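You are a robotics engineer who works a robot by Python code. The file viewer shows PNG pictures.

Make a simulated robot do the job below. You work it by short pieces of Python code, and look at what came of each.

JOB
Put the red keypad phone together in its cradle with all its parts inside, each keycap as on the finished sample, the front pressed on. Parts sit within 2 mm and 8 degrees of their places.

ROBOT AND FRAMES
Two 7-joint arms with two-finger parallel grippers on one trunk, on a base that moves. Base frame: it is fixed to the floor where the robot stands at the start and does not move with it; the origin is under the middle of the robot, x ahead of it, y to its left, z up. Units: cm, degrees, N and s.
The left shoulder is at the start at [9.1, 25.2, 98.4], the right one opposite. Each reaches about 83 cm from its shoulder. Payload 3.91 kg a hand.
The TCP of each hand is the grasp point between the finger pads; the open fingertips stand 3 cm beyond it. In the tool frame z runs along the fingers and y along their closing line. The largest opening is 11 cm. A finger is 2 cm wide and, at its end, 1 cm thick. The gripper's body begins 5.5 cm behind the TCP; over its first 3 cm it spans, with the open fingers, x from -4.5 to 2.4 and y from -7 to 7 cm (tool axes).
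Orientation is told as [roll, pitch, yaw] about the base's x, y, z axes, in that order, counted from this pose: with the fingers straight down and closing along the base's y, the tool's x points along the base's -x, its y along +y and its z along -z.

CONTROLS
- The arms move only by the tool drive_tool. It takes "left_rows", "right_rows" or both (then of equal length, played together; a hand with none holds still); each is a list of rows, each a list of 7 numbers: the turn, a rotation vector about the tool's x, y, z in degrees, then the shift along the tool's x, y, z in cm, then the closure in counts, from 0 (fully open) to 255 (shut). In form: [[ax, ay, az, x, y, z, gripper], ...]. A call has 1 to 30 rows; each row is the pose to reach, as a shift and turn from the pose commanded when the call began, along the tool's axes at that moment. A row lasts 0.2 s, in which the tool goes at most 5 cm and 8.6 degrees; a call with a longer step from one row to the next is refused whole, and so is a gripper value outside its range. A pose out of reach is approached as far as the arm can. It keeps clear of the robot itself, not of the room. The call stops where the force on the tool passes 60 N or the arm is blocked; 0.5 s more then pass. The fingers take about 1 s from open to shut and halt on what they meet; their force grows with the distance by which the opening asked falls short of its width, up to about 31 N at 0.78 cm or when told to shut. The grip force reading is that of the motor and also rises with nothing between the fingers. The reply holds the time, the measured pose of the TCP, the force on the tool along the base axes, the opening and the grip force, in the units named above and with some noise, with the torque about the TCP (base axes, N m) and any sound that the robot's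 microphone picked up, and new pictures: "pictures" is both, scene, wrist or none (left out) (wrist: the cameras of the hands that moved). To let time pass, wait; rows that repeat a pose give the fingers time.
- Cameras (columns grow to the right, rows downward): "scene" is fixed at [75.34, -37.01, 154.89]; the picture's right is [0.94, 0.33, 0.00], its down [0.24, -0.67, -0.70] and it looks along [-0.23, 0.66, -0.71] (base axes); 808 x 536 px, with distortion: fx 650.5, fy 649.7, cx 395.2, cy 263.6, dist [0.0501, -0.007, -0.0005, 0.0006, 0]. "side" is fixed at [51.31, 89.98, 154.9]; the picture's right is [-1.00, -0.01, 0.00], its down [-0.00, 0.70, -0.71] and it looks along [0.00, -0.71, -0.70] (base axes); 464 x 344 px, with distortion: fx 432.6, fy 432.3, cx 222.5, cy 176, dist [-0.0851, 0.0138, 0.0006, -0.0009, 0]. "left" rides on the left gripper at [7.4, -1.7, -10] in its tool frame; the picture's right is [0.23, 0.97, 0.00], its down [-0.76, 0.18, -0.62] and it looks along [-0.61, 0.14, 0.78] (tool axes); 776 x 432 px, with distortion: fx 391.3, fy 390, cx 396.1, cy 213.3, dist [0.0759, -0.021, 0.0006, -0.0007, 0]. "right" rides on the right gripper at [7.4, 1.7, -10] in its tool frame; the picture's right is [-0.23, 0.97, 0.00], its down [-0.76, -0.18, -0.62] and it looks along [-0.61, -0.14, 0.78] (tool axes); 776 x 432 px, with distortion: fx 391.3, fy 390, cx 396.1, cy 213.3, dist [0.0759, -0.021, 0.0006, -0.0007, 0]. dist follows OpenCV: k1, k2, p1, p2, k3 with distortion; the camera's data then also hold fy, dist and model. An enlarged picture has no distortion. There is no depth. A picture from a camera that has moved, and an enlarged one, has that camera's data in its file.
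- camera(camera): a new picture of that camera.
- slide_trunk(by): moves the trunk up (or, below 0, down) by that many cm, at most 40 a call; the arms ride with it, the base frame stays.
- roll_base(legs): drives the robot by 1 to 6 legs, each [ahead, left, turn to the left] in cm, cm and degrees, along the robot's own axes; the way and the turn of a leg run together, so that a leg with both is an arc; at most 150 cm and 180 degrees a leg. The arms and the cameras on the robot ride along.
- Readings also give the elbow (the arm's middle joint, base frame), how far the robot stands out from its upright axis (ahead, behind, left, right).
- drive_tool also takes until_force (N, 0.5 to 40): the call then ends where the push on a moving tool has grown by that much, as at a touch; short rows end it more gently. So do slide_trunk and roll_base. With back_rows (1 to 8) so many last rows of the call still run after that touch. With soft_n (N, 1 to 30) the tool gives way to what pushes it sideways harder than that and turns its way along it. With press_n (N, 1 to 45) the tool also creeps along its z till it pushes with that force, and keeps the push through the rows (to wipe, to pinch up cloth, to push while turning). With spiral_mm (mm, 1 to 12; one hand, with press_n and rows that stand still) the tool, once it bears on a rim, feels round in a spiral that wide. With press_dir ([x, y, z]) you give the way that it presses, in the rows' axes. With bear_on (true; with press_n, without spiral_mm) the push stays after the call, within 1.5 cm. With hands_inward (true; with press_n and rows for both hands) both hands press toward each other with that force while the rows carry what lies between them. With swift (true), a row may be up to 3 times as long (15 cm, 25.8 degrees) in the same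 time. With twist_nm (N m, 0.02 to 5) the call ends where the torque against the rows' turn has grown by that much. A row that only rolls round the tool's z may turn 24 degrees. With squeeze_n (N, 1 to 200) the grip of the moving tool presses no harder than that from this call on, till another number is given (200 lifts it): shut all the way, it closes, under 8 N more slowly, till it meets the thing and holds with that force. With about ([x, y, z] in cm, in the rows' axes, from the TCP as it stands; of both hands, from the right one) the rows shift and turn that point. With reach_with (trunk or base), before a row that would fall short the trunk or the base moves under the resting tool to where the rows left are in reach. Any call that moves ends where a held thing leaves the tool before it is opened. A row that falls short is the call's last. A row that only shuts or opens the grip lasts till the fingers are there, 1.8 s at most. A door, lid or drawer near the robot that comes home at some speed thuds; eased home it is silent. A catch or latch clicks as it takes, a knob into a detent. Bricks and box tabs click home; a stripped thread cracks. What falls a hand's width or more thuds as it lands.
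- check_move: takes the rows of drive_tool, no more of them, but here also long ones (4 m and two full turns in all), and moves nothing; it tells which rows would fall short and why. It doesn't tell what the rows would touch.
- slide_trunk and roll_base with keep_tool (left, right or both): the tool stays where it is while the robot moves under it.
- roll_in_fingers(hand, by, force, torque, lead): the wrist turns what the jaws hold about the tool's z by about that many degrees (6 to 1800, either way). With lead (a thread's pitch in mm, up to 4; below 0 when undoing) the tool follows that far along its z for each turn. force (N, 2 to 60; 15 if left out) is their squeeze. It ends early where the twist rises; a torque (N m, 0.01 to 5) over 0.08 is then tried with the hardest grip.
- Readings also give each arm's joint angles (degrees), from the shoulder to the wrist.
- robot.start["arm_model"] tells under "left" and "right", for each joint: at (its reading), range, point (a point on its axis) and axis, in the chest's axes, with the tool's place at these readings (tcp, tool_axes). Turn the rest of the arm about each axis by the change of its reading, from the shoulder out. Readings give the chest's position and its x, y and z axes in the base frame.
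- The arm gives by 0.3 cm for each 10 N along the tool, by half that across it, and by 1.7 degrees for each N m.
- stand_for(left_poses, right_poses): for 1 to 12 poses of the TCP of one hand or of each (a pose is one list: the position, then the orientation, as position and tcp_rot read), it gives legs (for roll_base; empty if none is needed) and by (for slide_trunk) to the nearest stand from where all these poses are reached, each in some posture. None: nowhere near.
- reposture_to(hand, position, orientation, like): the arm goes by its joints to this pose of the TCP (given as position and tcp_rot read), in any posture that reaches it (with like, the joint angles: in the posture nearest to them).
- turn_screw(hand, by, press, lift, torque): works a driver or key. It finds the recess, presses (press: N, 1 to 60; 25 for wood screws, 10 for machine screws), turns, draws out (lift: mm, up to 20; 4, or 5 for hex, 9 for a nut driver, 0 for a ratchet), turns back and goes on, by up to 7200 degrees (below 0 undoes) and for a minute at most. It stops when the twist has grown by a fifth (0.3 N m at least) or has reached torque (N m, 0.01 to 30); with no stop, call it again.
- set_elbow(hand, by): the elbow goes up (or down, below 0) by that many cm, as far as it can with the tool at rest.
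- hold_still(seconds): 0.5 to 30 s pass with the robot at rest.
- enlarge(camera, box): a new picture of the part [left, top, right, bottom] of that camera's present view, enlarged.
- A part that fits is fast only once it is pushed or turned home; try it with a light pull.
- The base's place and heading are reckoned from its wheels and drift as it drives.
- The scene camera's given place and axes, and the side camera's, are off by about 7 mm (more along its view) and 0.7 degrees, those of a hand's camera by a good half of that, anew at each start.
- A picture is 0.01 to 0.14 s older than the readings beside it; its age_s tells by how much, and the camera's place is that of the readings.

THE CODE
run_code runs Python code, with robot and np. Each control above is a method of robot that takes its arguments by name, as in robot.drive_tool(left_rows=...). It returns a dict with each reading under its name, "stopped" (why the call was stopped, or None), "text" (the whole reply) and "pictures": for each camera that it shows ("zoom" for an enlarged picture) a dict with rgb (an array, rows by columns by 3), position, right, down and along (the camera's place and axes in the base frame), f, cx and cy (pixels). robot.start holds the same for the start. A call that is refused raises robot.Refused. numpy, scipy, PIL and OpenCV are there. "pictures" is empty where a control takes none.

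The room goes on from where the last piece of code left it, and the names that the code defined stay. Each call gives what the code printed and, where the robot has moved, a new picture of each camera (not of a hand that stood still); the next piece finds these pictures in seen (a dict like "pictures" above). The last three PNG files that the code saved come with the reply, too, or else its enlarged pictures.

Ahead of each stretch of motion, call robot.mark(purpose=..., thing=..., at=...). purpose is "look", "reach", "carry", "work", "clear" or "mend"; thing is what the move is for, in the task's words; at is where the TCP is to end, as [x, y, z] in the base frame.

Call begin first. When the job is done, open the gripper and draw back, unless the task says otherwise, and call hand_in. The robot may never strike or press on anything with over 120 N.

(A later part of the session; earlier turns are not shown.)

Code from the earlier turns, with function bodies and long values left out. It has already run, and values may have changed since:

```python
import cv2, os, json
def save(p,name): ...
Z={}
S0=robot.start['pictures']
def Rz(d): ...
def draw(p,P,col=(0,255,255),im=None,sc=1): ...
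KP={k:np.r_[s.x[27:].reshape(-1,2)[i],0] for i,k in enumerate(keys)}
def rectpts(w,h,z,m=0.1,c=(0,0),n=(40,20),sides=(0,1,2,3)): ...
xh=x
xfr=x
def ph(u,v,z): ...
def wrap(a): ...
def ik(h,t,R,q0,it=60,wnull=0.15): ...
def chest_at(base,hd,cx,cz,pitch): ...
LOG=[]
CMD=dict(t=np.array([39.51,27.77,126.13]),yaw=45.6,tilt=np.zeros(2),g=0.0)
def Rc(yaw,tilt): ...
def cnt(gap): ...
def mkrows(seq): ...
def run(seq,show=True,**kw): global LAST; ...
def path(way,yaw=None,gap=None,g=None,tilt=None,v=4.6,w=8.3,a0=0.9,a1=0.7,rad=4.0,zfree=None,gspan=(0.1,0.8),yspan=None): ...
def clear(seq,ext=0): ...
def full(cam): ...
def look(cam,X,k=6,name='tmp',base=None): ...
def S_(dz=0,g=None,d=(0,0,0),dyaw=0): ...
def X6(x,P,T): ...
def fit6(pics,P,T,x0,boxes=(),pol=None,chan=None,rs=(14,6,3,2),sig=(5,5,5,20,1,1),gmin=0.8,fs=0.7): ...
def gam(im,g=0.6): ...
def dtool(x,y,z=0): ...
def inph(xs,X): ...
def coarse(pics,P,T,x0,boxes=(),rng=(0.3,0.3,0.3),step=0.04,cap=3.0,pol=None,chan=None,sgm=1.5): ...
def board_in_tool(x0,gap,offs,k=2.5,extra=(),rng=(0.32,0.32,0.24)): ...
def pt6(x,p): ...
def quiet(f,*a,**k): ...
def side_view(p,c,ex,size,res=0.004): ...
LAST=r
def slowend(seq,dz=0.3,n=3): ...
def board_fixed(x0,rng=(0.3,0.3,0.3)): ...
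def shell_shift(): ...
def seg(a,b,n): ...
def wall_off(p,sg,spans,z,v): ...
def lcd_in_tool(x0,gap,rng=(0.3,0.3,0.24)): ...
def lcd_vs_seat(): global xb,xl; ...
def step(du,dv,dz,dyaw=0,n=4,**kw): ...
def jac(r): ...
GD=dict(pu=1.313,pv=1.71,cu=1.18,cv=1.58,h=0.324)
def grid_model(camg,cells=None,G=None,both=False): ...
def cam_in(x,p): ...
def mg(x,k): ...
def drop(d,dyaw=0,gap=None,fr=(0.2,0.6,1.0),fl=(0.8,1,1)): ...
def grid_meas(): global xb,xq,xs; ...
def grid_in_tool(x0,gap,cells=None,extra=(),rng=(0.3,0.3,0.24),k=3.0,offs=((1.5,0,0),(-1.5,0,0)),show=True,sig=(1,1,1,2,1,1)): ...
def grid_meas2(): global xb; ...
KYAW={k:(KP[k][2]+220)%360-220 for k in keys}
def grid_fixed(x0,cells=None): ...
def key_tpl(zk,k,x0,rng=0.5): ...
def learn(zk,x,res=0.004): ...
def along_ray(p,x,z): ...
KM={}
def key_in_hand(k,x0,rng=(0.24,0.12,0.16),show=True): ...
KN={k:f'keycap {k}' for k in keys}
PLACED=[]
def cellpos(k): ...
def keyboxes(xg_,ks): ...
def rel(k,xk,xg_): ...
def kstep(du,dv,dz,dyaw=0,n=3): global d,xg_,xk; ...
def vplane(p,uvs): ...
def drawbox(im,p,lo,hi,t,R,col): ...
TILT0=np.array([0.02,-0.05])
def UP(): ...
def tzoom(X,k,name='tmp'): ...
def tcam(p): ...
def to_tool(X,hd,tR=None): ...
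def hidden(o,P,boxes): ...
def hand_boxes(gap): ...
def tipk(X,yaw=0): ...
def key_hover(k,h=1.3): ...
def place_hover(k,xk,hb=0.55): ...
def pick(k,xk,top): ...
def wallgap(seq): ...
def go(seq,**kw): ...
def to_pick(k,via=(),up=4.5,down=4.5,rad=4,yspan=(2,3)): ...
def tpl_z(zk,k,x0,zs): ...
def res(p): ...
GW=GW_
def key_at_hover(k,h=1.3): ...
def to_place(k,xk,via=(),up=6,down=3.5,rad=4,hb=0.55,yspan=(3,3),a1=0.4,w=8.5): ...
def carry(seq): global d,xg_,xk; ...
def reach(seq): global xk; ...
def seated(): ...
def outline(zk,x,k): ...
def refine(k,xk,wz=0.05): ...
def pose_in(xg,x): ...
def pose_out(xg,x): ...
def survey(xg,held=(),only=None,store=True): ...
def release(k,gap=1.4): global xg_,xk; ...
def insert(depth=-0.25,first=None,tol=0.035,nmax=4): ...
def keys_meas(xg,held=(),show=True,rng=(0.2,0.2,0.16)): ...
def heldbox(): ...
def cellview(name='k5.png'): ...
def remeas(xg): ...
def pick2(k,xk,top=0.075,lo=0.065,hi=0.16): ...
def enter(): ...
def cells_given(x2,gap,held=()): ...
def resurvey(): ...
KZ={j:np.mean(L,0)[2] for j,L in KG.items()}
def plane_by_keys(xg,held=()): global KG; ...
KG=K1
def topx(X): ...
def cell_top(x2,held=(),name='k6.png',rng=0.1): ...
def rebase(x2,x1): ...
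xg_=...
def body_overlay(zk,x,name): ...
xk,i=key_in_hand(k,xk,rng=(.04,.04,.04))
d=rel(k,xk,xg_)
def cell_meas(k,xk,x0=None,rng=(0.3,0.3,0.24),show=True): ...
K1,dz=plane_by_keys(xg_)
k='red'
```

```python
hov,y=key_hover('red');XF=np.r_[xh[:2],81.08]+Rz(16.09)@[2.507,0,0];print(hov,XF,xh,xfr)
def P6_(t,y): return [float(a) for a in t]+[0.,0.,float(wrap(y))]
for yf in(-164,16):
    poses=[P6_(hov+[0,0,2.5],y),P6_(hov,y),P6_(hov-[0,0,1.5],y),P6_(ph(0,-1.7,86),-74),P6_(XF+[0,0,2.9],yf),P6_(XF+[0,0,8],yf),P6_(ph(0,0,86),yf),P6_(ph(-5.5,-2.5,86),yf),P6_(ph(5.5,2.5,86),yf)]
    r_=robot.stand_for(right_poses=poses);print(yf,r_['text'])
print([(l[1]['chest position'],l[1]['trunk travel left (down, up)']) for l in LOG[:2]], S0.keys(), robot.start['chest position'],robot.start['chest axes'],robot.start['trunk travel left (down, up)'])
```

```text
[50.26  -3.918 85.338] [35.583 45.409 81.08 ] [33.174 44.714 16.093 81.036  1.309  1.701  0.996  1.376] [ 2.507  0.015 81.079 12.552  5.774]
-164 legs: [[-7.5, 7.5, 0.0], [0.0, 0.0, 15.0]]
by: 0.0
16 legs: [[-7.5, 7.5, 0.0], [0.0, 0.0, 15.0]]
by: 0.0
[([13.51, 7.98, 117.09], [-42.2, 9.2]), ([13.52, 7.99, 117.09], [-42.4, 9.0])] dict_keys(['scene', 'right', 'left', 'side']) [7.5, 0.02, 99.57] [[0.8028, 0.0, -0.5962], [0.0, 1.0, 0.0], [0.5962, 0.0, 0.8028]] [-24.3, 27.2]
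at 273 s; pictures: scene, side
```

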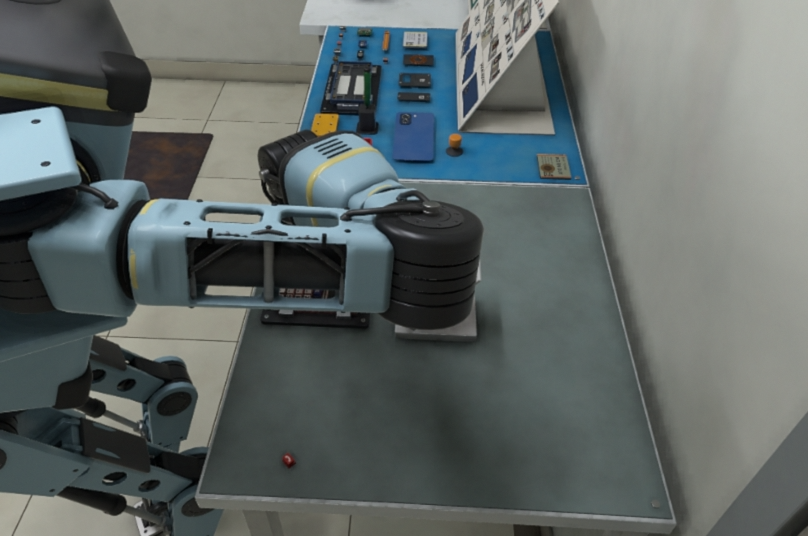

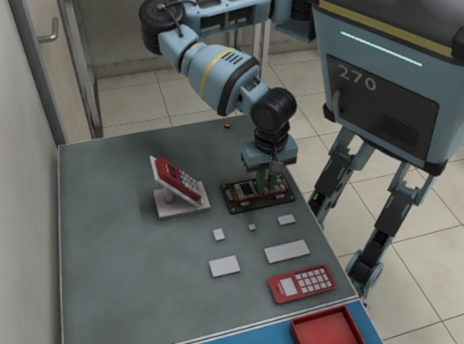

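```python
q0=np.array(LAST['right_joint angles'])
tests=[('red+2.5',hov+[0,0,2.5],y),('red hov',hov,y),('red pick',hov-[0,0,1.5],y),('cell',ph(0,-1.7,86.2),-74),('front-164',XF+[0,0,2.9],-164),('front16',XF+[0,0,2.9],16),('ph-164',ph(0,0,85.7),-164),('ph16',ph(0,0,85.7),16),('corner',ph(-5.5,-2.5,86),-74)]
for by in(0,4,5,6,7,8,9):
    c,Rch=chest_at([10.48,5.49],45.7,4.0-by*0.195,117.01+by*0.97,24.4-by*0.68);out=[]
    for nm,t_,y_ in tests:
        qs=q0.copy();qs[6]=q0[6]-(y_+74)
        q,e,m,_=ik('right',Rch.T@(t_-c),Rch.T@Rc(y_,(0,0)),np.clip(qs,-170,170),it=120);out.append('%s e%.1f q4=%d m%d(j%d)'%(nm,e,q[3],m.min(),m.argmin()+1))
    print(by,' | '.join(out))
```

```text
0 red+2.5 e10.9 q4=144 m0(j4) | red hov e8.3 q4=144 m0(j4) | red pick e6.5 q4=144 m0(j4) | cell e0.0 q4=132 m11(j4) | front-164 e0.0 q4=72 m17(j2) | front16 e0.0 q4=72 m17(j2) | ph-164 e0.0 q4=129 m14(j4) | ph16 e0.0 q4=129 m14(j4) | corner e0.0 q4=138 m5(j4)
4 red+2.5 e5.4 q4=144 m0(j4) | red hov e2.2 q4=144 m0(j4) | red pick e0.2 q4=144 m0(j4) | cell e0.0 q4=127 m16(j4) | front-164 e0.0 q4=67 m16(j2) | front16 e0.0 q4=67 m16(j2) | ph-164 e0.0 q4=124 m19(j4) | ph16 e0.0 q4=124 m19(j4) | corner e0.0 q4=134 m9(j4)
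5 red+2.5 e3.9 q4=144 m0(j4) | red hov e0.6 q4=144 m0(j4) | red pick e0.0 q4=142 m1(j4) | cell e0.0 q4=126 m17(j4) | front-164 e0.0 q4=65 m15(j2) | front16 e0.0 q4=65 m15(j2) | ph-164 e0.0 q4=123 m20(j4) | ph16 e0.0 q4=123 m20(j4) | corner e0.0 q4=132 m11(j4)
6 red+2.5 e2.4 q4=144 m0(j4) | red hov e0.0 q4=143 m0(j4) | red pick e0.0 q4=140 m3(j4) | cell e0.0 q4=124 m19(j4) | front-164 e0.0 q4=63 m15(j2) | front16 e0.0 q4=63 m15(j2) | ph-164 e0.0 q4=121 m22(j4) | ph16 e0.0 q4=121 m22(j4) | corner e0.0 q4=131 m12(j4)
7 red+2.5 e0.8 q4=144 m0(j4) | red hov e0.0 q4=141 m2(j4) | red pick e0.0 q4=139 m4(j4) | cell e0.0 q4=123 m20(j4) | front-164 e0.0 q4=61 m14(j2) | front16 e0.0 q4=61 m14(j2) | ph-164 e0.0 q4=120 m23(j4) | ph16 e0.0 q4=120 m23(j4) | corner e0.0 q4=130 m13(j4)
8 red+2.5 e0.0 q4=143 m0(j4) | red hov e0.0 q4=139 m4(j4) | red pick e0.0 q4=137 m6(j4) | cell e0.0 q4=122 m21(j4) | front-164 e0.0 q4=59 m14(j2) | front16 e0.0 q4=59 m14(j2) | ph-164 e0.0 q4=118 m25(j4) | ph16 e0.0 q4=118 m25(j4) | corner e0.0 q4=128 m15(j4)
9 red+2.5 e0.0 q4=141 m2(j4) | red hov e0.0 q4=138 m5(j4) | red pick e0.0 q4=135 m8(j4) | cell e0.0 q4=120 m23(j4) | front-164 e0.0 q4=57 m13(j2) | front16 e0.0 q4=57 m13(j2) | ph-164 e0.0 q4=117 m26(j4) | ph16 e0.0 q4=117 m26(j4) | corner e0.0 q4=127 m16(j4)
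at 273 s; pictures: none, as the robot has not moved
```

```python
robot.mark(purpose='reach',thing=KN['red'],at=[float(a) for a in hov-[0,0,1.4]])
r=robot.slide_trunk(by=8.5);print(r['text']);LAST=r
print(CMD)
```

```text
time_s: 274.8
left_position: [9.04, 53.58, 138.82]
left_tcp_rot: [-0.1, 0.3, 45.8]
left_ft_force: [0.1, 0.0, 0.3]
left_ft_torque: [-0.01, 0.0, 0.0]
left_finger_gap: 11.0
left_grip_force: 0.0
left_joint angles: [3.1, 136.7, 30.0, 97.0, 139.8, -100.0, 26.9]
left_elbow: [-18.99, 42.35, 150.44]
right_position: [41.55, 22.07, 94.57]
right_tcp_rot: [-0.5, 0.1, -74.3]
right_ft_force: [-0.1, -0.1, 0.2]
right_ft_torque: [0.01, 0.02, 0.0]
right_finger_gap: 1.37
right_grip_force: 0.1
right_joint angles: [79.4, 32.6, -91.2, 118.5, -109.3, 87.4, 26.5]
right_elbow: [60.1, -2.56, 115.73]
trunk travel left (down, up): [-50.9, 0.5]
robot x, y, heading: [10.48, 5.49, 45.7]
stands out: [41.2, 28.0, 55.0, 46.6]
chest position: [10.21, 4.47, 125.8]
chest axes: [[0.6911, 0.7073, -0.149], [-0.7153, 0.6989, 0.0], [0.1041, 0.1066, 0.9888]]
{'t': array([41.336, 22.042, 86.236]), 'yaw': -74.16643756201594, 'tilt': array([ 0.02, -0.05]), 'g': 222.54545454545456}
at 275 s; pictures: scene, right, left, side
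```

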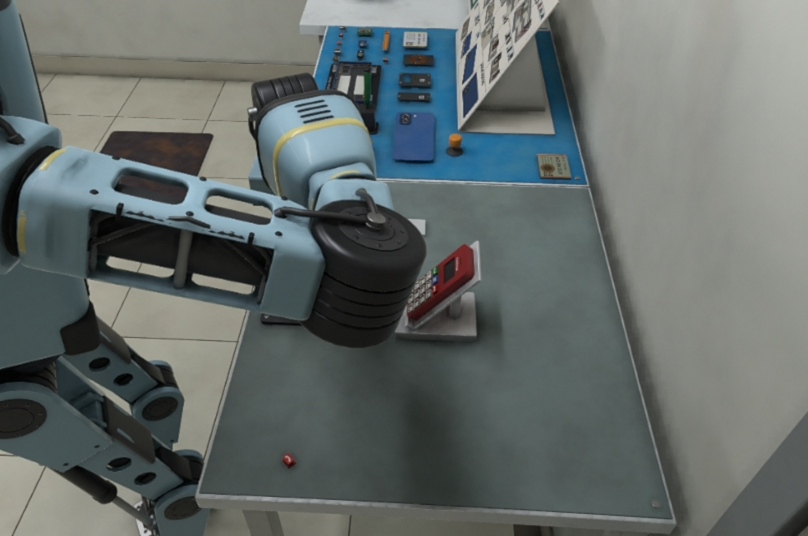

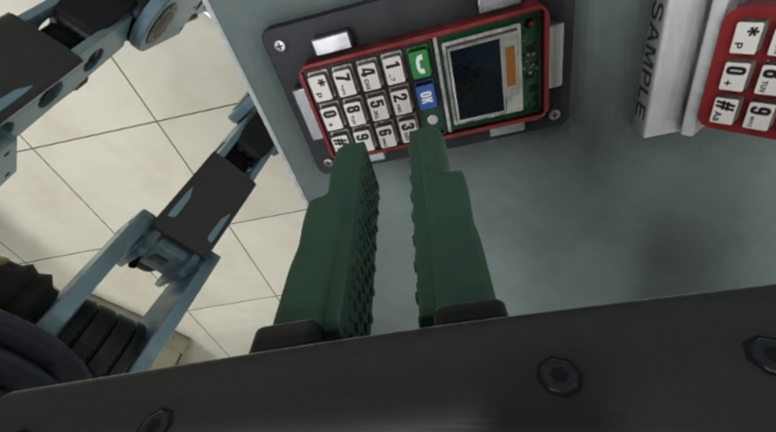

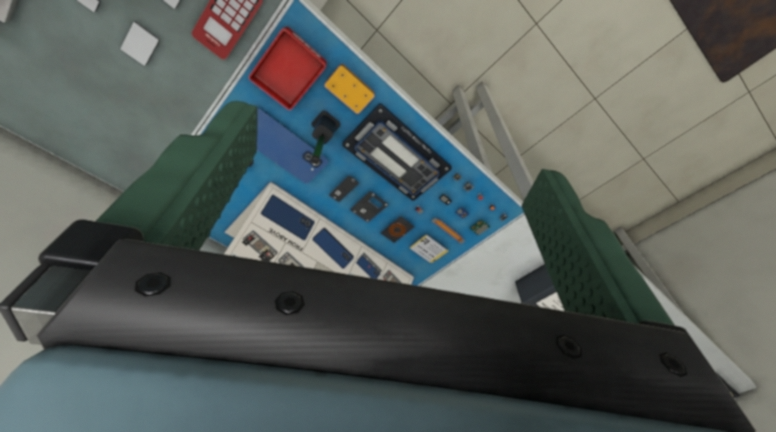

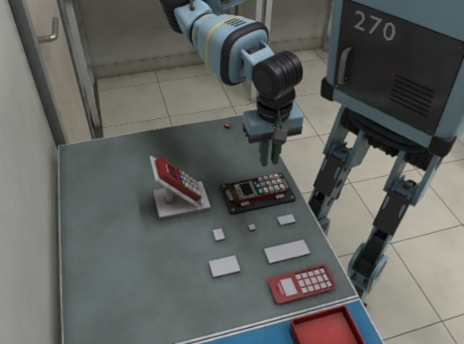

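```python
xold=xg_.copy();x0=to_tool(GW[:3],GW[3]);print(x0)
Ps=[X6(np.mean(L,0),*KM[j]) for j,L in KG.items()];P_=np.vstack([a for a,b in Ps]);T_=np.vstack([b for a,b in Ps])
pics=[tcam(tzoom(pt6(x0,[0,0,0.5]),5.0))];bx=hand_boxes(1.45)
x1=coarse(pics,P_[::5],T_[::5],x0,bx,rng=(0.4,0.4,0.3),step=0.04,pol=1,chan=[1,0,0],cap=6)
x1,i=fit6(pics,P_,T_,x1,bx,pol=1,chan=[1,0,0],rs=(3,2,2),sig=(1,1,1,2,0.02,0.02),gmin=2);print(x1,i['inl'],xold)
dl=Rz(CMD['yaw'])@(xold[:3]-x1[:3]);print('moved',dl)
save(gam(pics[0]['rgb']),'k5.png')
CMD['t']=CMD['t']+[0.1,0.08,8.42]
seq=path([ph(3,-12,91),hov+[0,0,3.5],hov],yaw=y,gap=2.0,rad=6,a1=0.6,yspan=(0,3));print(len(seq),clear(seq),robot.check_move(right_rows=mkrows(seq))['text'])
for yf in(-164,16):
    sq=path([XF+[0,0,8],XF+[0,0,2.7]],yaw=yf,rad=4);print(yf,robot.check_move(right_rows=mkrows(sq))['text'])
```

```text
[ 1.505 -1.06  -8.877 90.257 -0.047 -0.378]
[ 1.457 -1.239 -8.758 90.775 -1.054 -0.669] 0.8187516322799686 [ 1.392 -1.373 -0.537 90.405 -0.946  0.594]
moved [-0.146  0.025  8.222]
13 9.21 every row is in reach
-164 every row is in reach
16 every row is in reach
at 275 s; pictures: scene, side, k5.png
```

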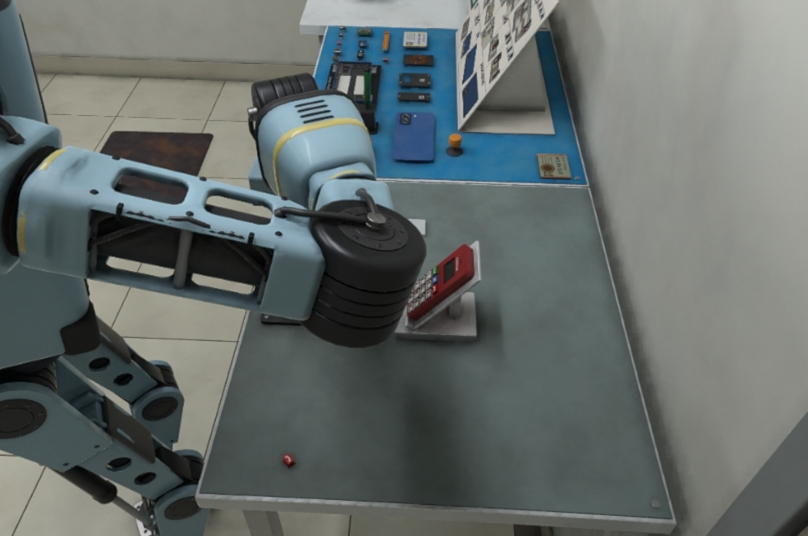

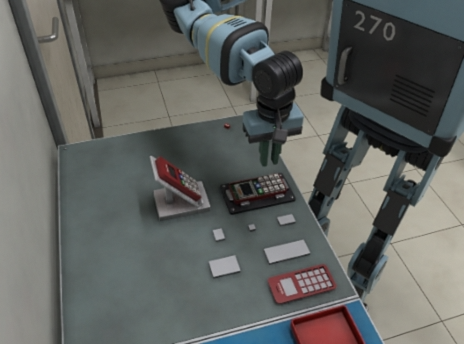

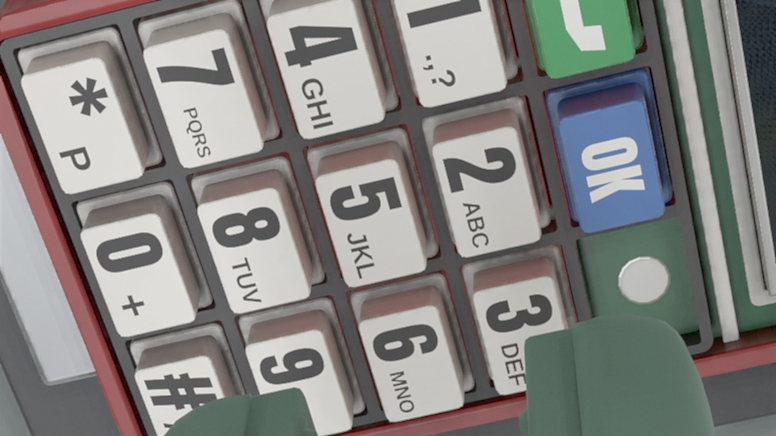

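```python
def survey2(xg,held=(),kz=6):
    bx=hand_boxes(LAST['right_finger_gap']+0.06)+list(held);o=tcam(full('right'))['position'];out={};dzs=[]
    for j in PLACED:
        x0=pose_out(xg,np.r_[cellpos(j)[:2],KZ[j],-90,0,0]);Q=X6(x0,*KM[j])[0];vis=1-hidden(np.asarray(o),Q,bx).mean()
        if vis<0.6: continue
        zj=tcam(tzoom(x0[:3],kz));x1=coarse([zj],*KM[j],x0,bx,rng=(0.12,0.12,0),step=0.015,pol=1,chan=[1,0,0],cap=6)
        x,i=fit6([zj],*KM[j],x1,bx,pol=1,chan=[1,0,0],rs=(3,2,2),sig=(1,1,1,5,5,5),gmin=2);p=pose_in(xg,x)
        xz=along_ray(zj,x,x[2]-(p[2]-KZ[j]));pz=pose_in(xg,xz);out[j]=(p,pz);dzs.append(np.r_[cellpos(j)[:2],p[2]-KZ[j]])
    dzs=np.array(dzs);A_=np.c_[np.ones(len(dzs)),dzs[:,:2]];c_=np.linalg.lstsq(A_,dzs[:,2],rcond=None)[0]
    return out,c_,dzs[:,2]-A_@c_
xg=np.r_[x1[:4],-0.25,-0.45]
for it in range(2):
    out,c_,res_=survey2(xg);print(c_,res_.round(3))
    m_=np.mean([(p-np.r_[cellpos(j)[:2],KZ[j],-90,0,0]) for j,(p,pz) in out.items()],0);print(m_)
    xg=pose_out(xg,np.r_[m_[0],m_[1],c_[0],0,0,0])
k='red';xg2,i=cell_top(xg)
out,c_,res_=survey2(xg2)
for j,(p,pz) in out.items(): print(j,(pz-np.r_[cellpos(j),-90,0,0]).round(3))
```

```text
[-0.099  0.025  0.015] [ 0.035  0.019 -0.013  0.019 -0.039 -0.054  0.056  0.008  0.033  0.007 -0.071]
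[-0.003 -0.054 -0.09   0.141  0.02  -0.059]
[0.003 0.023 0.015] [ 0.034  0.019 -0.017  0.017 -0.032 -0.049  0.05   0.004  0.037  0.009 -0.071]
[ 0.001  0.001  0.012  0.143  0.027 -0.073]
cell top [ 0.015 24.017  0.105 -0.05 ] 45 39 0.96 0.11 REL [ -1.38  -20.575   7.727  -0.426]
green [-0.119  0.123  0.494  0.     0.     0.   ]
ok [-0.119  0.123  0.478  0.     0.     0.   ]
5 [-0.119  0.123  0.503  0.     0.     0.   ]
4 [-0.119  0.123  0.543  0.     0.     0.   ]
6 [-0.119  0.123  0.476  0.     0.     0.   ]
* [-0.119  0.123  0.524  0.     0.     0.   ]
0 [-0.119  0.123  0.492  0.     0.     0.   ]
# [-0.119  0.123  0.544  0.     0.     0.   ]
9 [-0.119  0.123  0.516  0.     0.     0.   ]
8 [-0.119  0.123  0.495  0.     0.     0.   ]
7 [-0.119  0.123  0.53   0.     0.     0.   ]
3 [-0.119  0.123  0.455  0.     0.     0.   ]
2 [-0.119  0.123  0.53   0.     0.     0.   ]
1 [-0.119  0.123  0.436  0.     0.     0.   ]
at 275 s; pictures: k6.png
```

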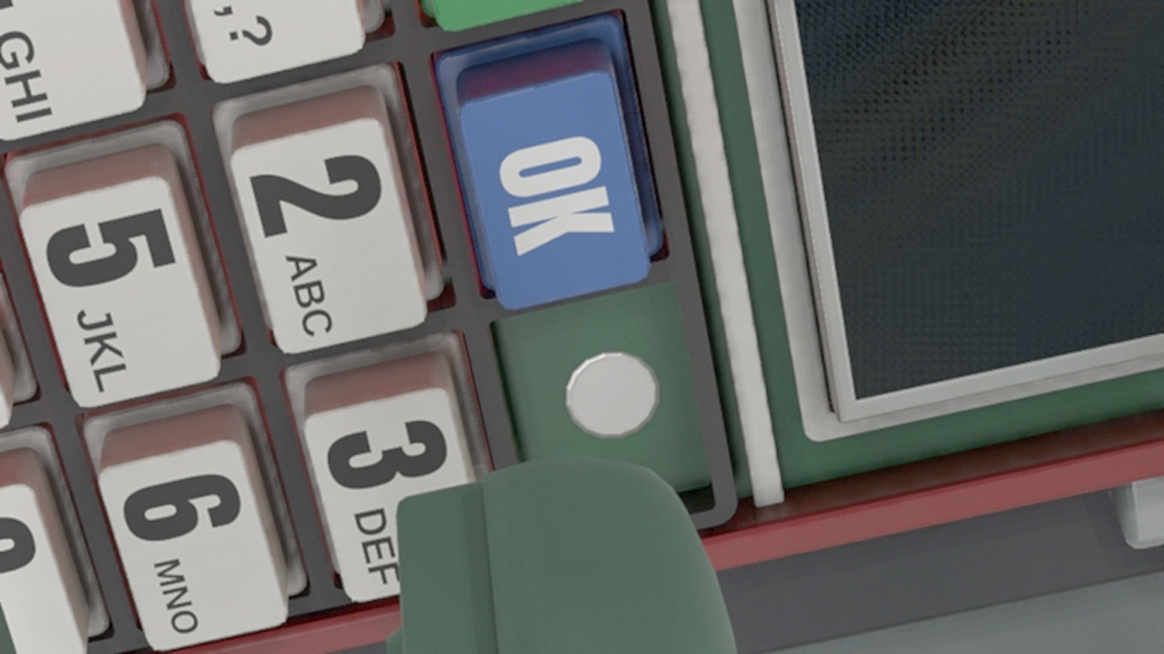

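```python
def cell_fit(x2,held=(),name='k6.png',rng=0.12,sides=(0,1,2,3)):
    c=cellpos(k);pics=[tcam(tzoom(pt6(x2,c+[0,0.4,0]),6.0))]
    P_,T_=rectpts(GD['cu'],GD['cv'],0,0.1,c=c[:2],n=(25,35),sides=sides);bx=hand_boxes(LAST['right_finger_gap']+0.03)+list(held)
    ch=[0,1,-1];x1=coarse(pics,P_,T_,x2,bx,rng=(rng,rng,0),step=0.01,pol=1,chan=ch,cap=1.0)
    x1,i=fit6(pics,P_,T_,x1,bx,pol=1,chan=ch,rs=(3,2,2),sig=(0.05,0.05,0.001,0.05,0.002,0.002),gmin=0.5)
    p=pics[0];save(draw(p,i['m'](x1,0)[0],im=cv2.resize(gam(p['rgb']),None,fx=1.5,fy=1.5,interpolation=cv2.INTER_CUBIC),sc=1.5),name)
    print('cell',pose_in(x2,x1)[:4],i['n'],i['N'],round(i['inl'],2),round(i['med'],2));return x1,i
xg2,i=cell_fit(xg)
out,c_,res_=survey2(xg2);print(c_)
for j,(p,pz) in out.items(): print(j,(pz-np.r_[cellpos(j),-90,0,0]).round(3))
```

```text
cell [ 0.017  0.037  0.    -0.004] 66 60 0.67 0.38
[0.    0.023 0.015]
green [ 0.017 -0.045  0.494  0.113  0.18   0.181]
ok [ 0.009 -0.064  0.478  0.08   0.013 -0.199]
5 [-0.009 -0.044  0.503  0.277 -0.13  -0.1  ]
4 [ 0.005 -0.036  0.543  0.252  0.691  0.339]
6 [-0.031 -0.069  0.476  0.118  0.26  -0.178]
* [-0.026 -0.012  0.524  0.231 -0.595 -0.262]
0 [-0.04  -0.026  0.492  0.207  0.307  0.07 ]
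8 [-0.028 -0.046  0.495  0.049  0.204  0.028]
7 [-0.009 -0.044  0.53   0.163 -0.374 -0.173]
2 [-0.024 -0.014  0.53   0.263 -0.267 -0.157]
1 [-0.026 -0.038  0.436 -0.153 -0.03  -0.193]
at 275 s; pictures: k6.png
```

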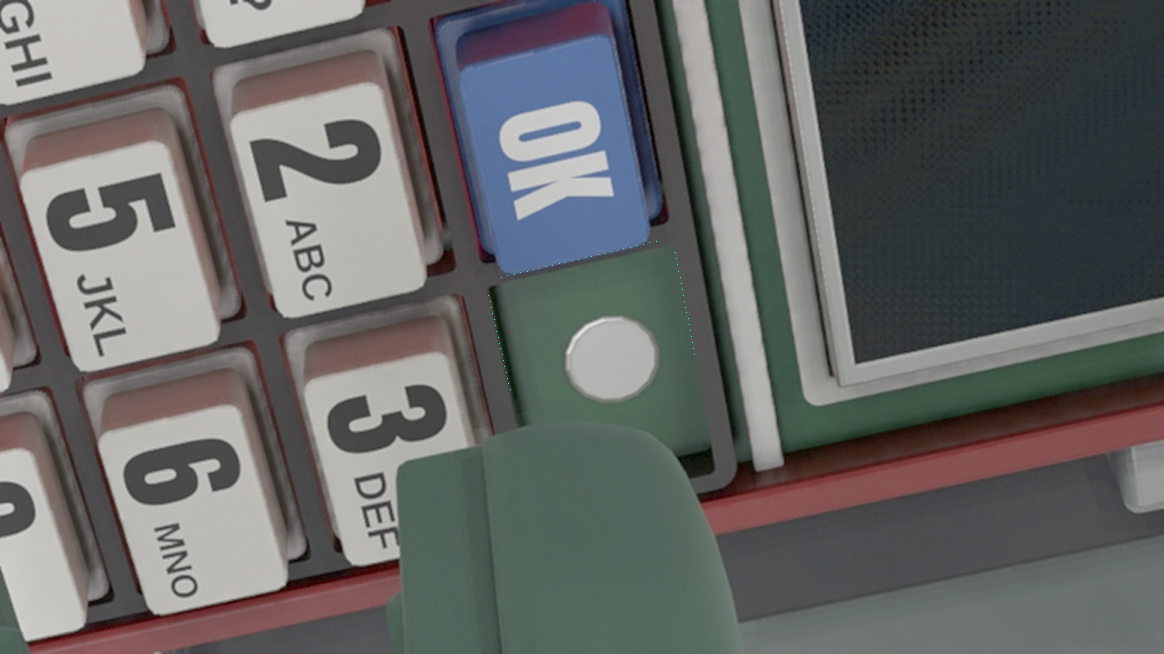

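```python
xg3=pose_out(xg2,np.array([-0.005,-0.058,0,0,0,0]))
KG={j:[pose_in(xg3,pose_out(xg2,pz))] for j,(p,pz) in out.items()}
hov,y=key_hover(k);hov=hov+[0,0,0.15]
seq=path([ph(3,-12,91),hov+[0,0,3.5],hov],yaw=y,gap=2.1,rad=6,a1=0.6,yspan=(0,3))
robot.mark(purpose='reach',thing=KN[k],at=[float(a) for a in hov-[0,0,1.5]])
r=go(seq);xk=key_at_hover(k,1.45);xk0=xk.copy()
zk=tcam(Z['r_key']);x1,i=outline(zk,xk,k);print(x1,i['inl']);body_overlay(zk,xk,'k5.png');save(gam(Z['r_key']['rgb']),'k1.png')
```

```text
t277.8 pos[50.18, -3.89, 85.36] rot[-0.1, -0.2, -29.5] F[0.4, -0.2, -0.5] gap2.06 gf0.0 q[66, 80, -106, 134, -130, 63, -40] trunk0.5  err [-0.08   0.028 -0.128] {"right joints allow a turn about the tool's z of": [210.0, -130.0]}
red tpl 0.992 [ 0.012 -0.093 -1.5    0.242] z cmd/read/(map)/scale [-1.45, -1.4, -1.59]
[-0.187 -0.044 -1.144  0.147 -0.001  0.004] 0.8962264150943396
at 278 s; pictures: scene, right, side, k5.png, k1.png
```

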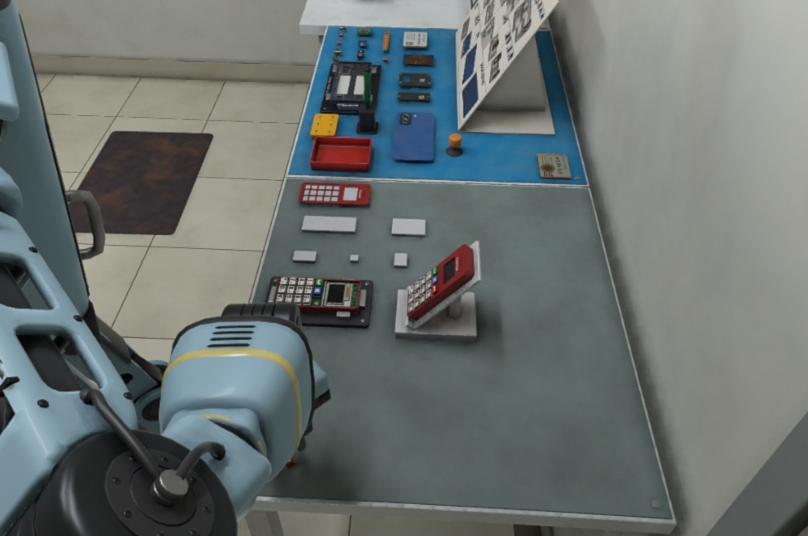

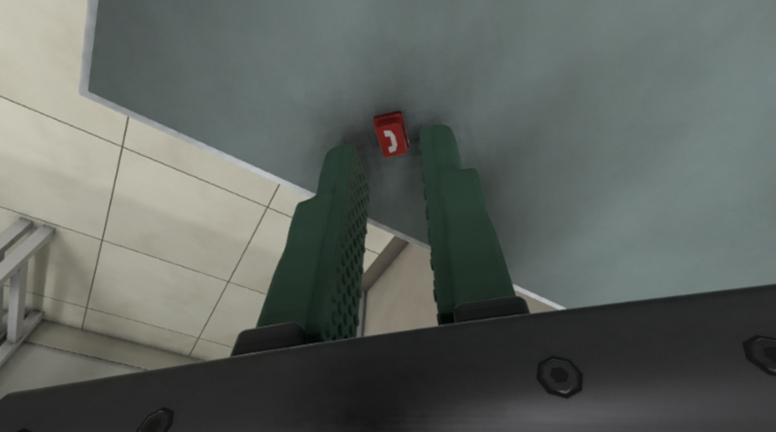

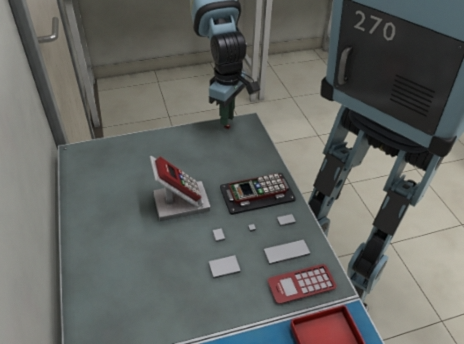

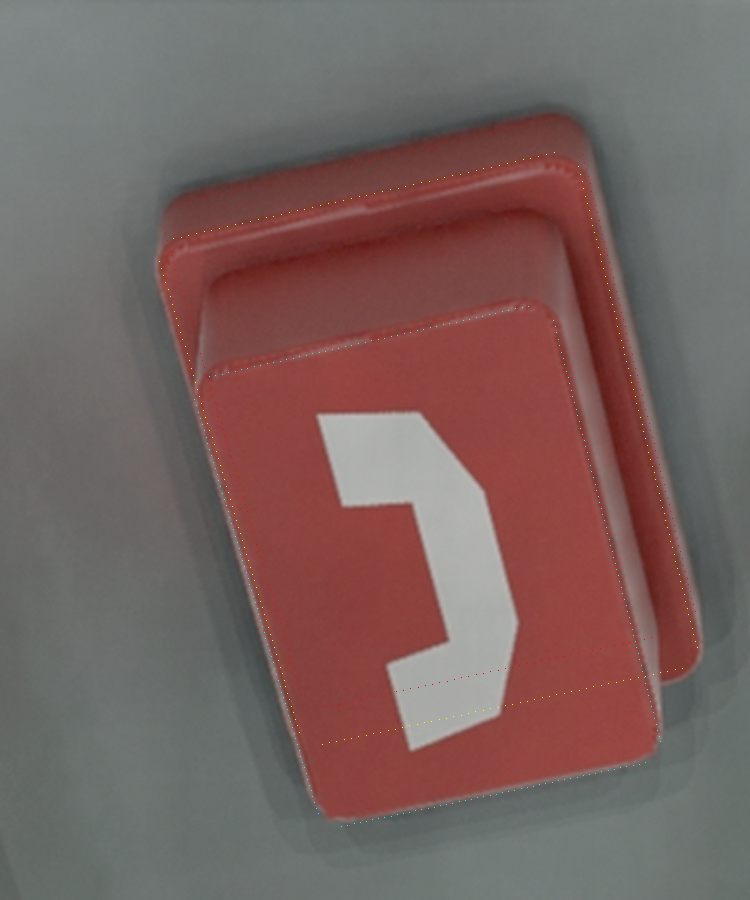

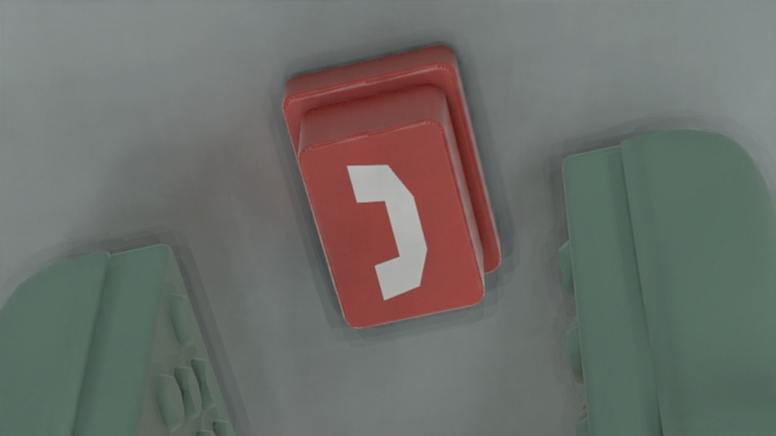

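```python
a=look('scene',ph(16.5,-2,87));save(cv2.resize(gam(a['rgb']),None,fx=1.5,fy=1.5,interpolation=cv2.INTER_CUBIC),'k7.png')
xk=along_ray(zk,xk0,-1.47);xk[0]-=0.008;xk[3]=0.2;KM[k]=learn(zk,xk)
xk,i=pick2(k,xk)
```

```text
t278.9 pos[50.41, -4.17, 83.91] rot[-0.1, -0.2, -29.5] F[1.0, 0.3, 0.4] gap1.58 gf0.1 q[65, 79, -106, 132, -132, 61, -40] trunk0.5  err [ 0.029 -0.082 -0.033] {"right joints allow a turn about the tool's z of": [210.0, -140.0]}
in hand [-0.392  0.049  0.07   0.262 -0.015 -0.031] 356 0.04 1.0
t279.9 pos[50.45, -4.25, 83.94] rot[-0.1, -0.2, -29.5] F[0.2, 0.2, 0.5] gap0.83 gf17.0 q[65, 79, -106, 132, -132, 61, -40] trunk0.5  err [ 0.069 -0.162 -0.003] {'left_mean force': [0.09, 0.11, 0.14], 'right_mean force': [-0.33, 0.21, 0.17], "right joints allow a turn about the tool's z of": [210.0, -140.0]}
in hand [-0.382 -0.019  0.04   0.391 -1.646 -0.133] 356 0.04 1.0
Traceback (most recent call last):
  File "code179", line 3, in <module>
    xk,i=pick2(k,xk)
         ~~~~~^^^^^^
  File "code142", line 11, in pick2
    assert i['inl']>0.8 and 0.7<LAST['right_finger_gap']<1.0 and x[2]>0.09 and max(abs(x[4]),abs(x[5]))<3
           ^^^^^^^^^^^^^^^^^^^^^^^^^^^^^^^^^^^^^^^^^^^^^^^^^^^^^^^^^^^^^^^^^^^^^^^^^^^^^^^^^^^^^^^^^^^^^^
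AssertionError
at 280 s; pictures: scene, right, side, k7.png, k1.png
```

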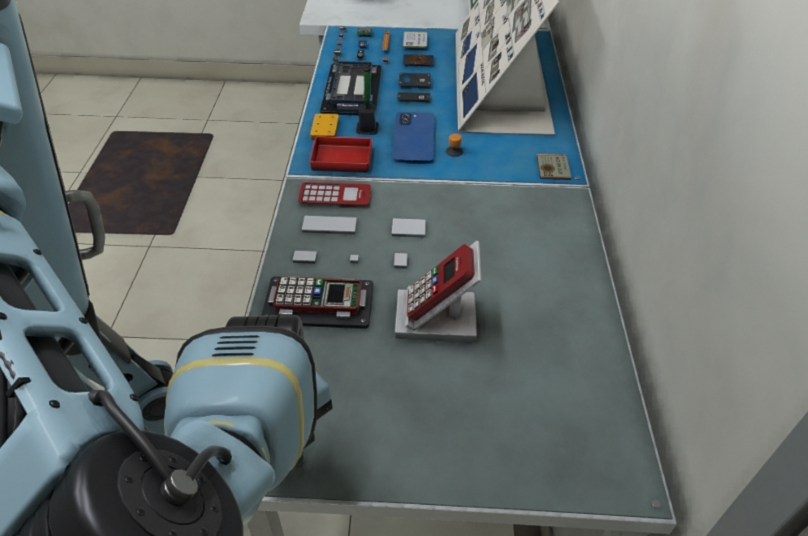

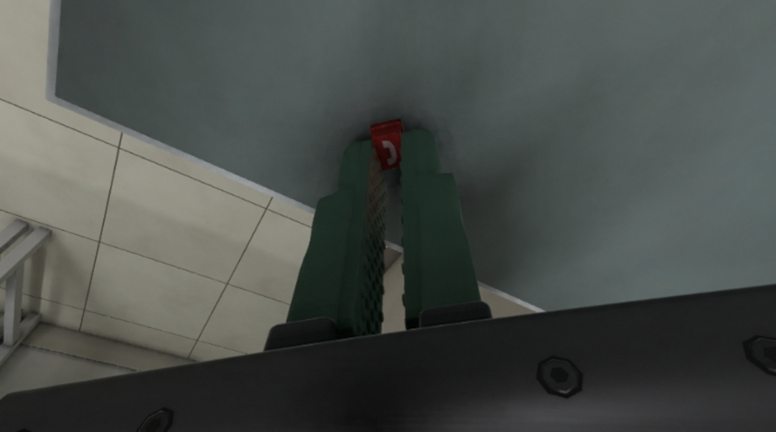

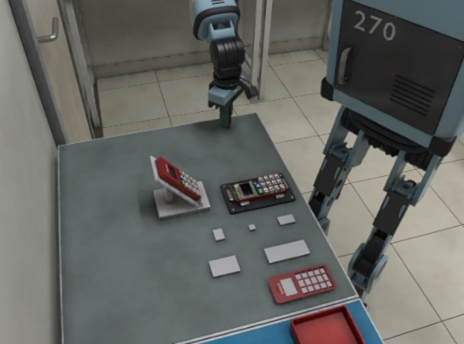

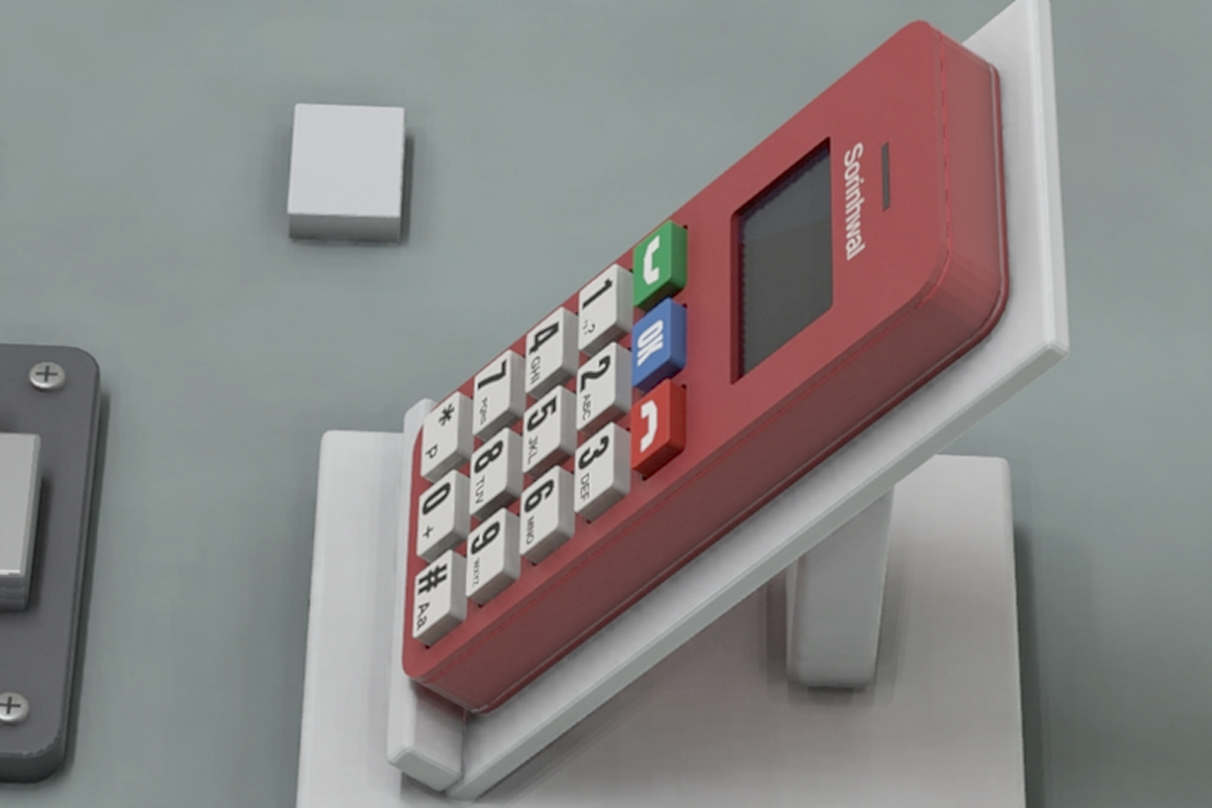

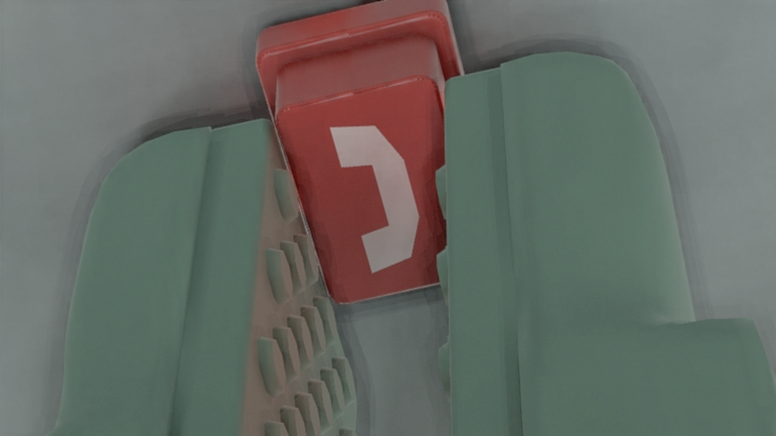

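```python
robot.mark(purpose='mend',thing=KN[k],at=[float(a) for a in CMD['t']-[0,0,0.1]])
s0=S_(0,cnt(1.4));s1=S_(-0.09,cnt(1.4),d=dtool(-0.06,0,0))
r=run([s0,s1,s1,s1[:3]+(255,)],squeeze_n=10)
xk,i=key_in_hand(k,np.array([-0.3,0,0.14,0,0,0]),rng=(0.2,0.08,0.16));save(gam(Z['r_key2']['rgb']),'k1.png')
```

```text
t281.7 pos[50.28, -4.09, 83.89] rot[-0.1, -0.2, -29.5] F[-0.1, -0.1, 0.3] gap0.83 gf23.9 q[68, 78, -110, 132, -132, 60, -39] trunk0.5  err [-0.049 -0.032  0.037] {'left_mean force': [-0.17, 0.11, -0.01], 'right_mean force': [0.01, -0.09, 0.11], "right joints allow a turn about the tool's z of": [210.0, -140.0]}
in hand [-0.231 -0.022  0.151  0.373 -0.383 -0.119] 356 0.04 1.0
at 282 s; pictures: scene, side, k1.png
```

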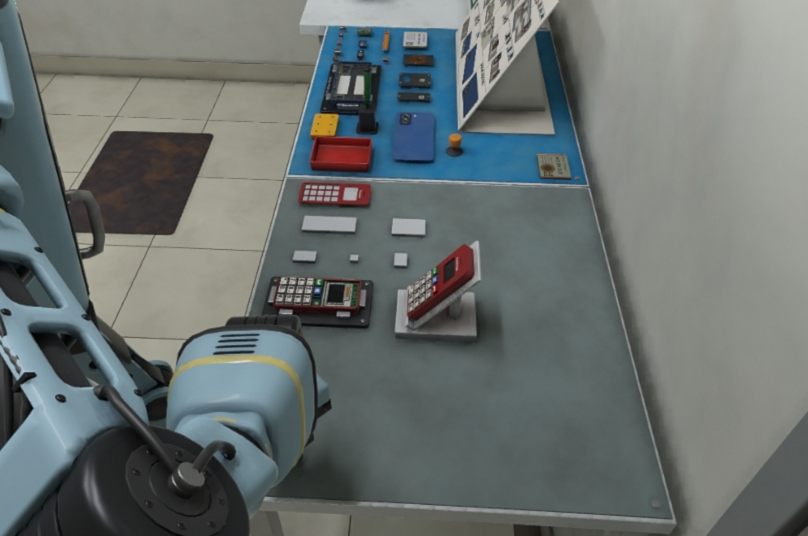

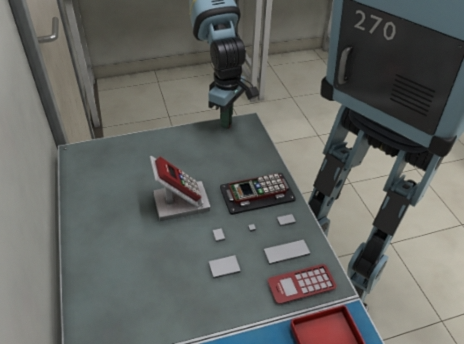

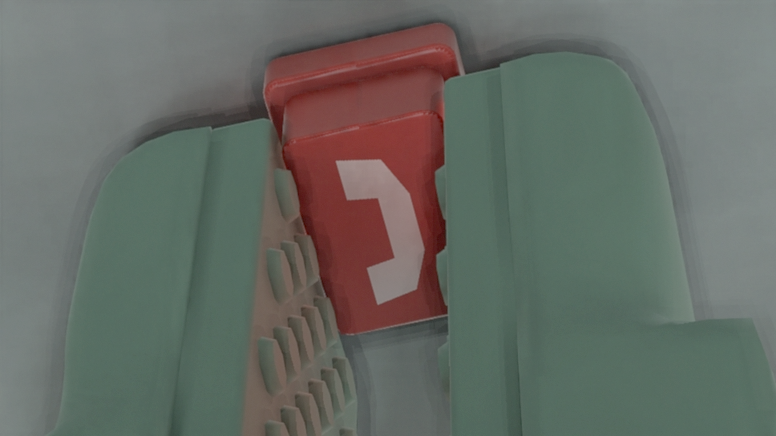

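```python
OFFK=(-0.15,-0.02,0)
seq=to_place(k,xk,(ph(2,-13,90),),up=3.5,down=3,rad=5,hb=0.85);print(len(seq),clear(seq))
robot.mark(purpose='carry',thing=KN[k],at=[float(a) for a in seq[-1][0]-[0,0,1.0]])
r=go(seq)
xk,i=key_in_hand(k,xk,rng=(.06,.06,.06));xg_,i=cell_meas(k,xk,rng=(0.4,0.4,0.3));d=rel(k,xk,xg_);print('REL',d,xg_,i['n'],i['inl']);cellview()
```

```text
14 9.75
t284.9 pos[43.64, 19.14, 87.12] rot[-0.1, 0.2, -74.6] F[-0.1, 0.5, -1.0] gap0.84 gf23.3 q[72, 38, -95, 116, -119, 80, 22] trunk0.5  err [-0.    -0.043 -0.061] {"right joints allow a turn about the tool's z of": [180.0, -210.0]}
in hand [-0.228 -0.021  0.142  0.387 -0.366 -0.14 ] 356 0.05 1.0
REL [ 0.04  -0.045  0.875 -0.565] [-1.925 -2.721 -1.631 90.952 -0.649  0.04 ] 4005 0.9852684144818976
at 285 s; pictures: scene, right, side, k5.png
```

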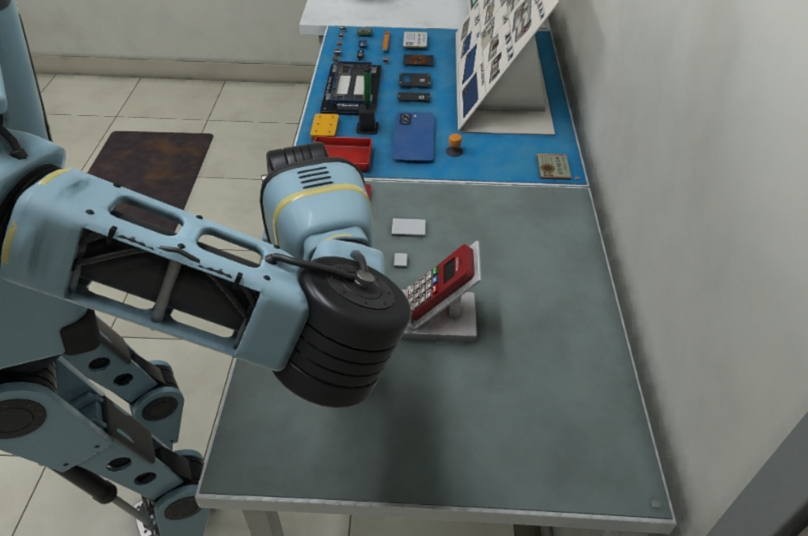

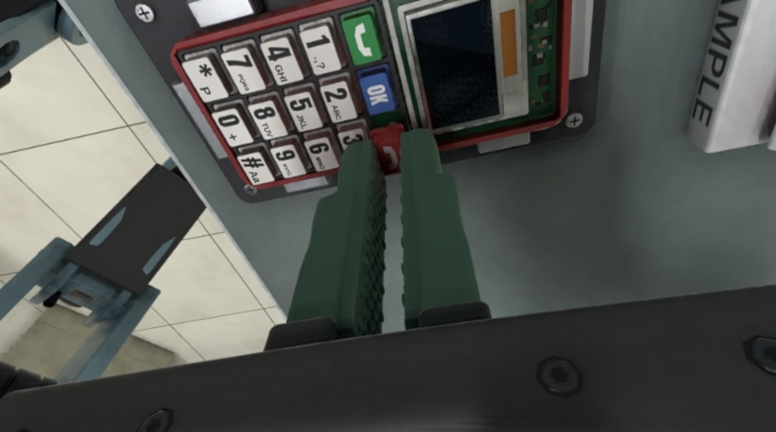

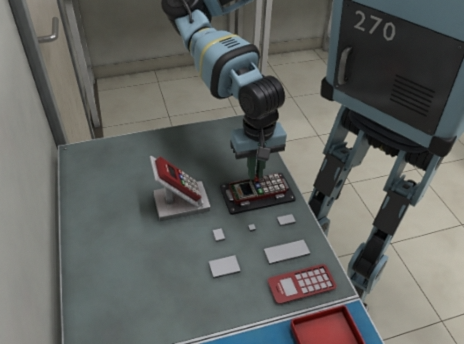

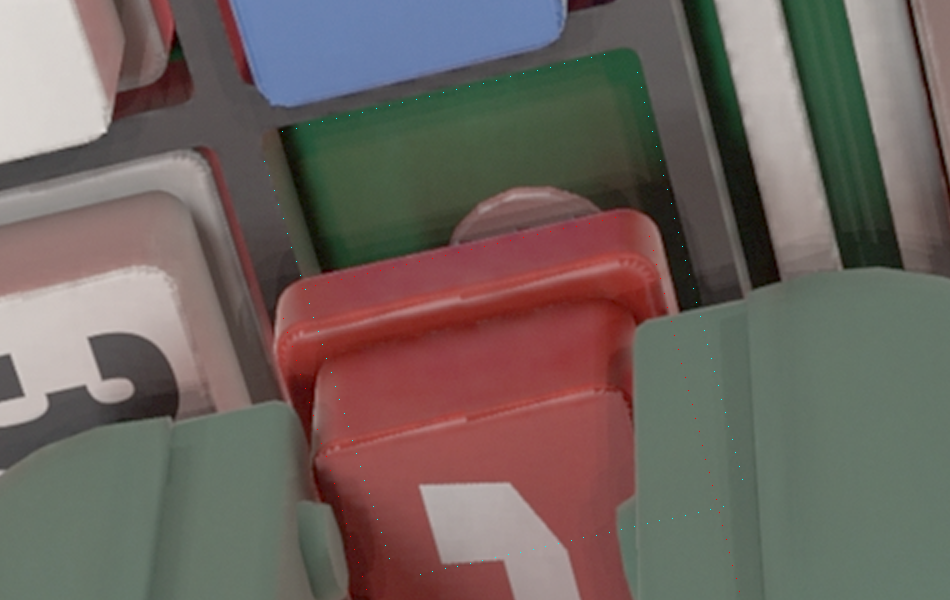

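```python
x1=pose_out(xg_,np.array([0.01,0.012,0,0,0,0]));rebase(xg_,x1);xg_=x1;d=rel(k,xk,xg_)
kstep(-0.02,0.04,-0.73,0.3,n=4);cellview()
```

```text
cmd [-0.02  0.04 -0.73  0.3 ] REL [-0.076  0.024  0.195 -0.538] F [-0.41   0.743  0.3  ] key [-0.23  -0.021  0.145  0.377 -0.362 -0.107] 1.0 grid 3901 0.98 [-0.656  0.064]
at 286 s; pictures: scene, right, side, k3.png, k5.png
```

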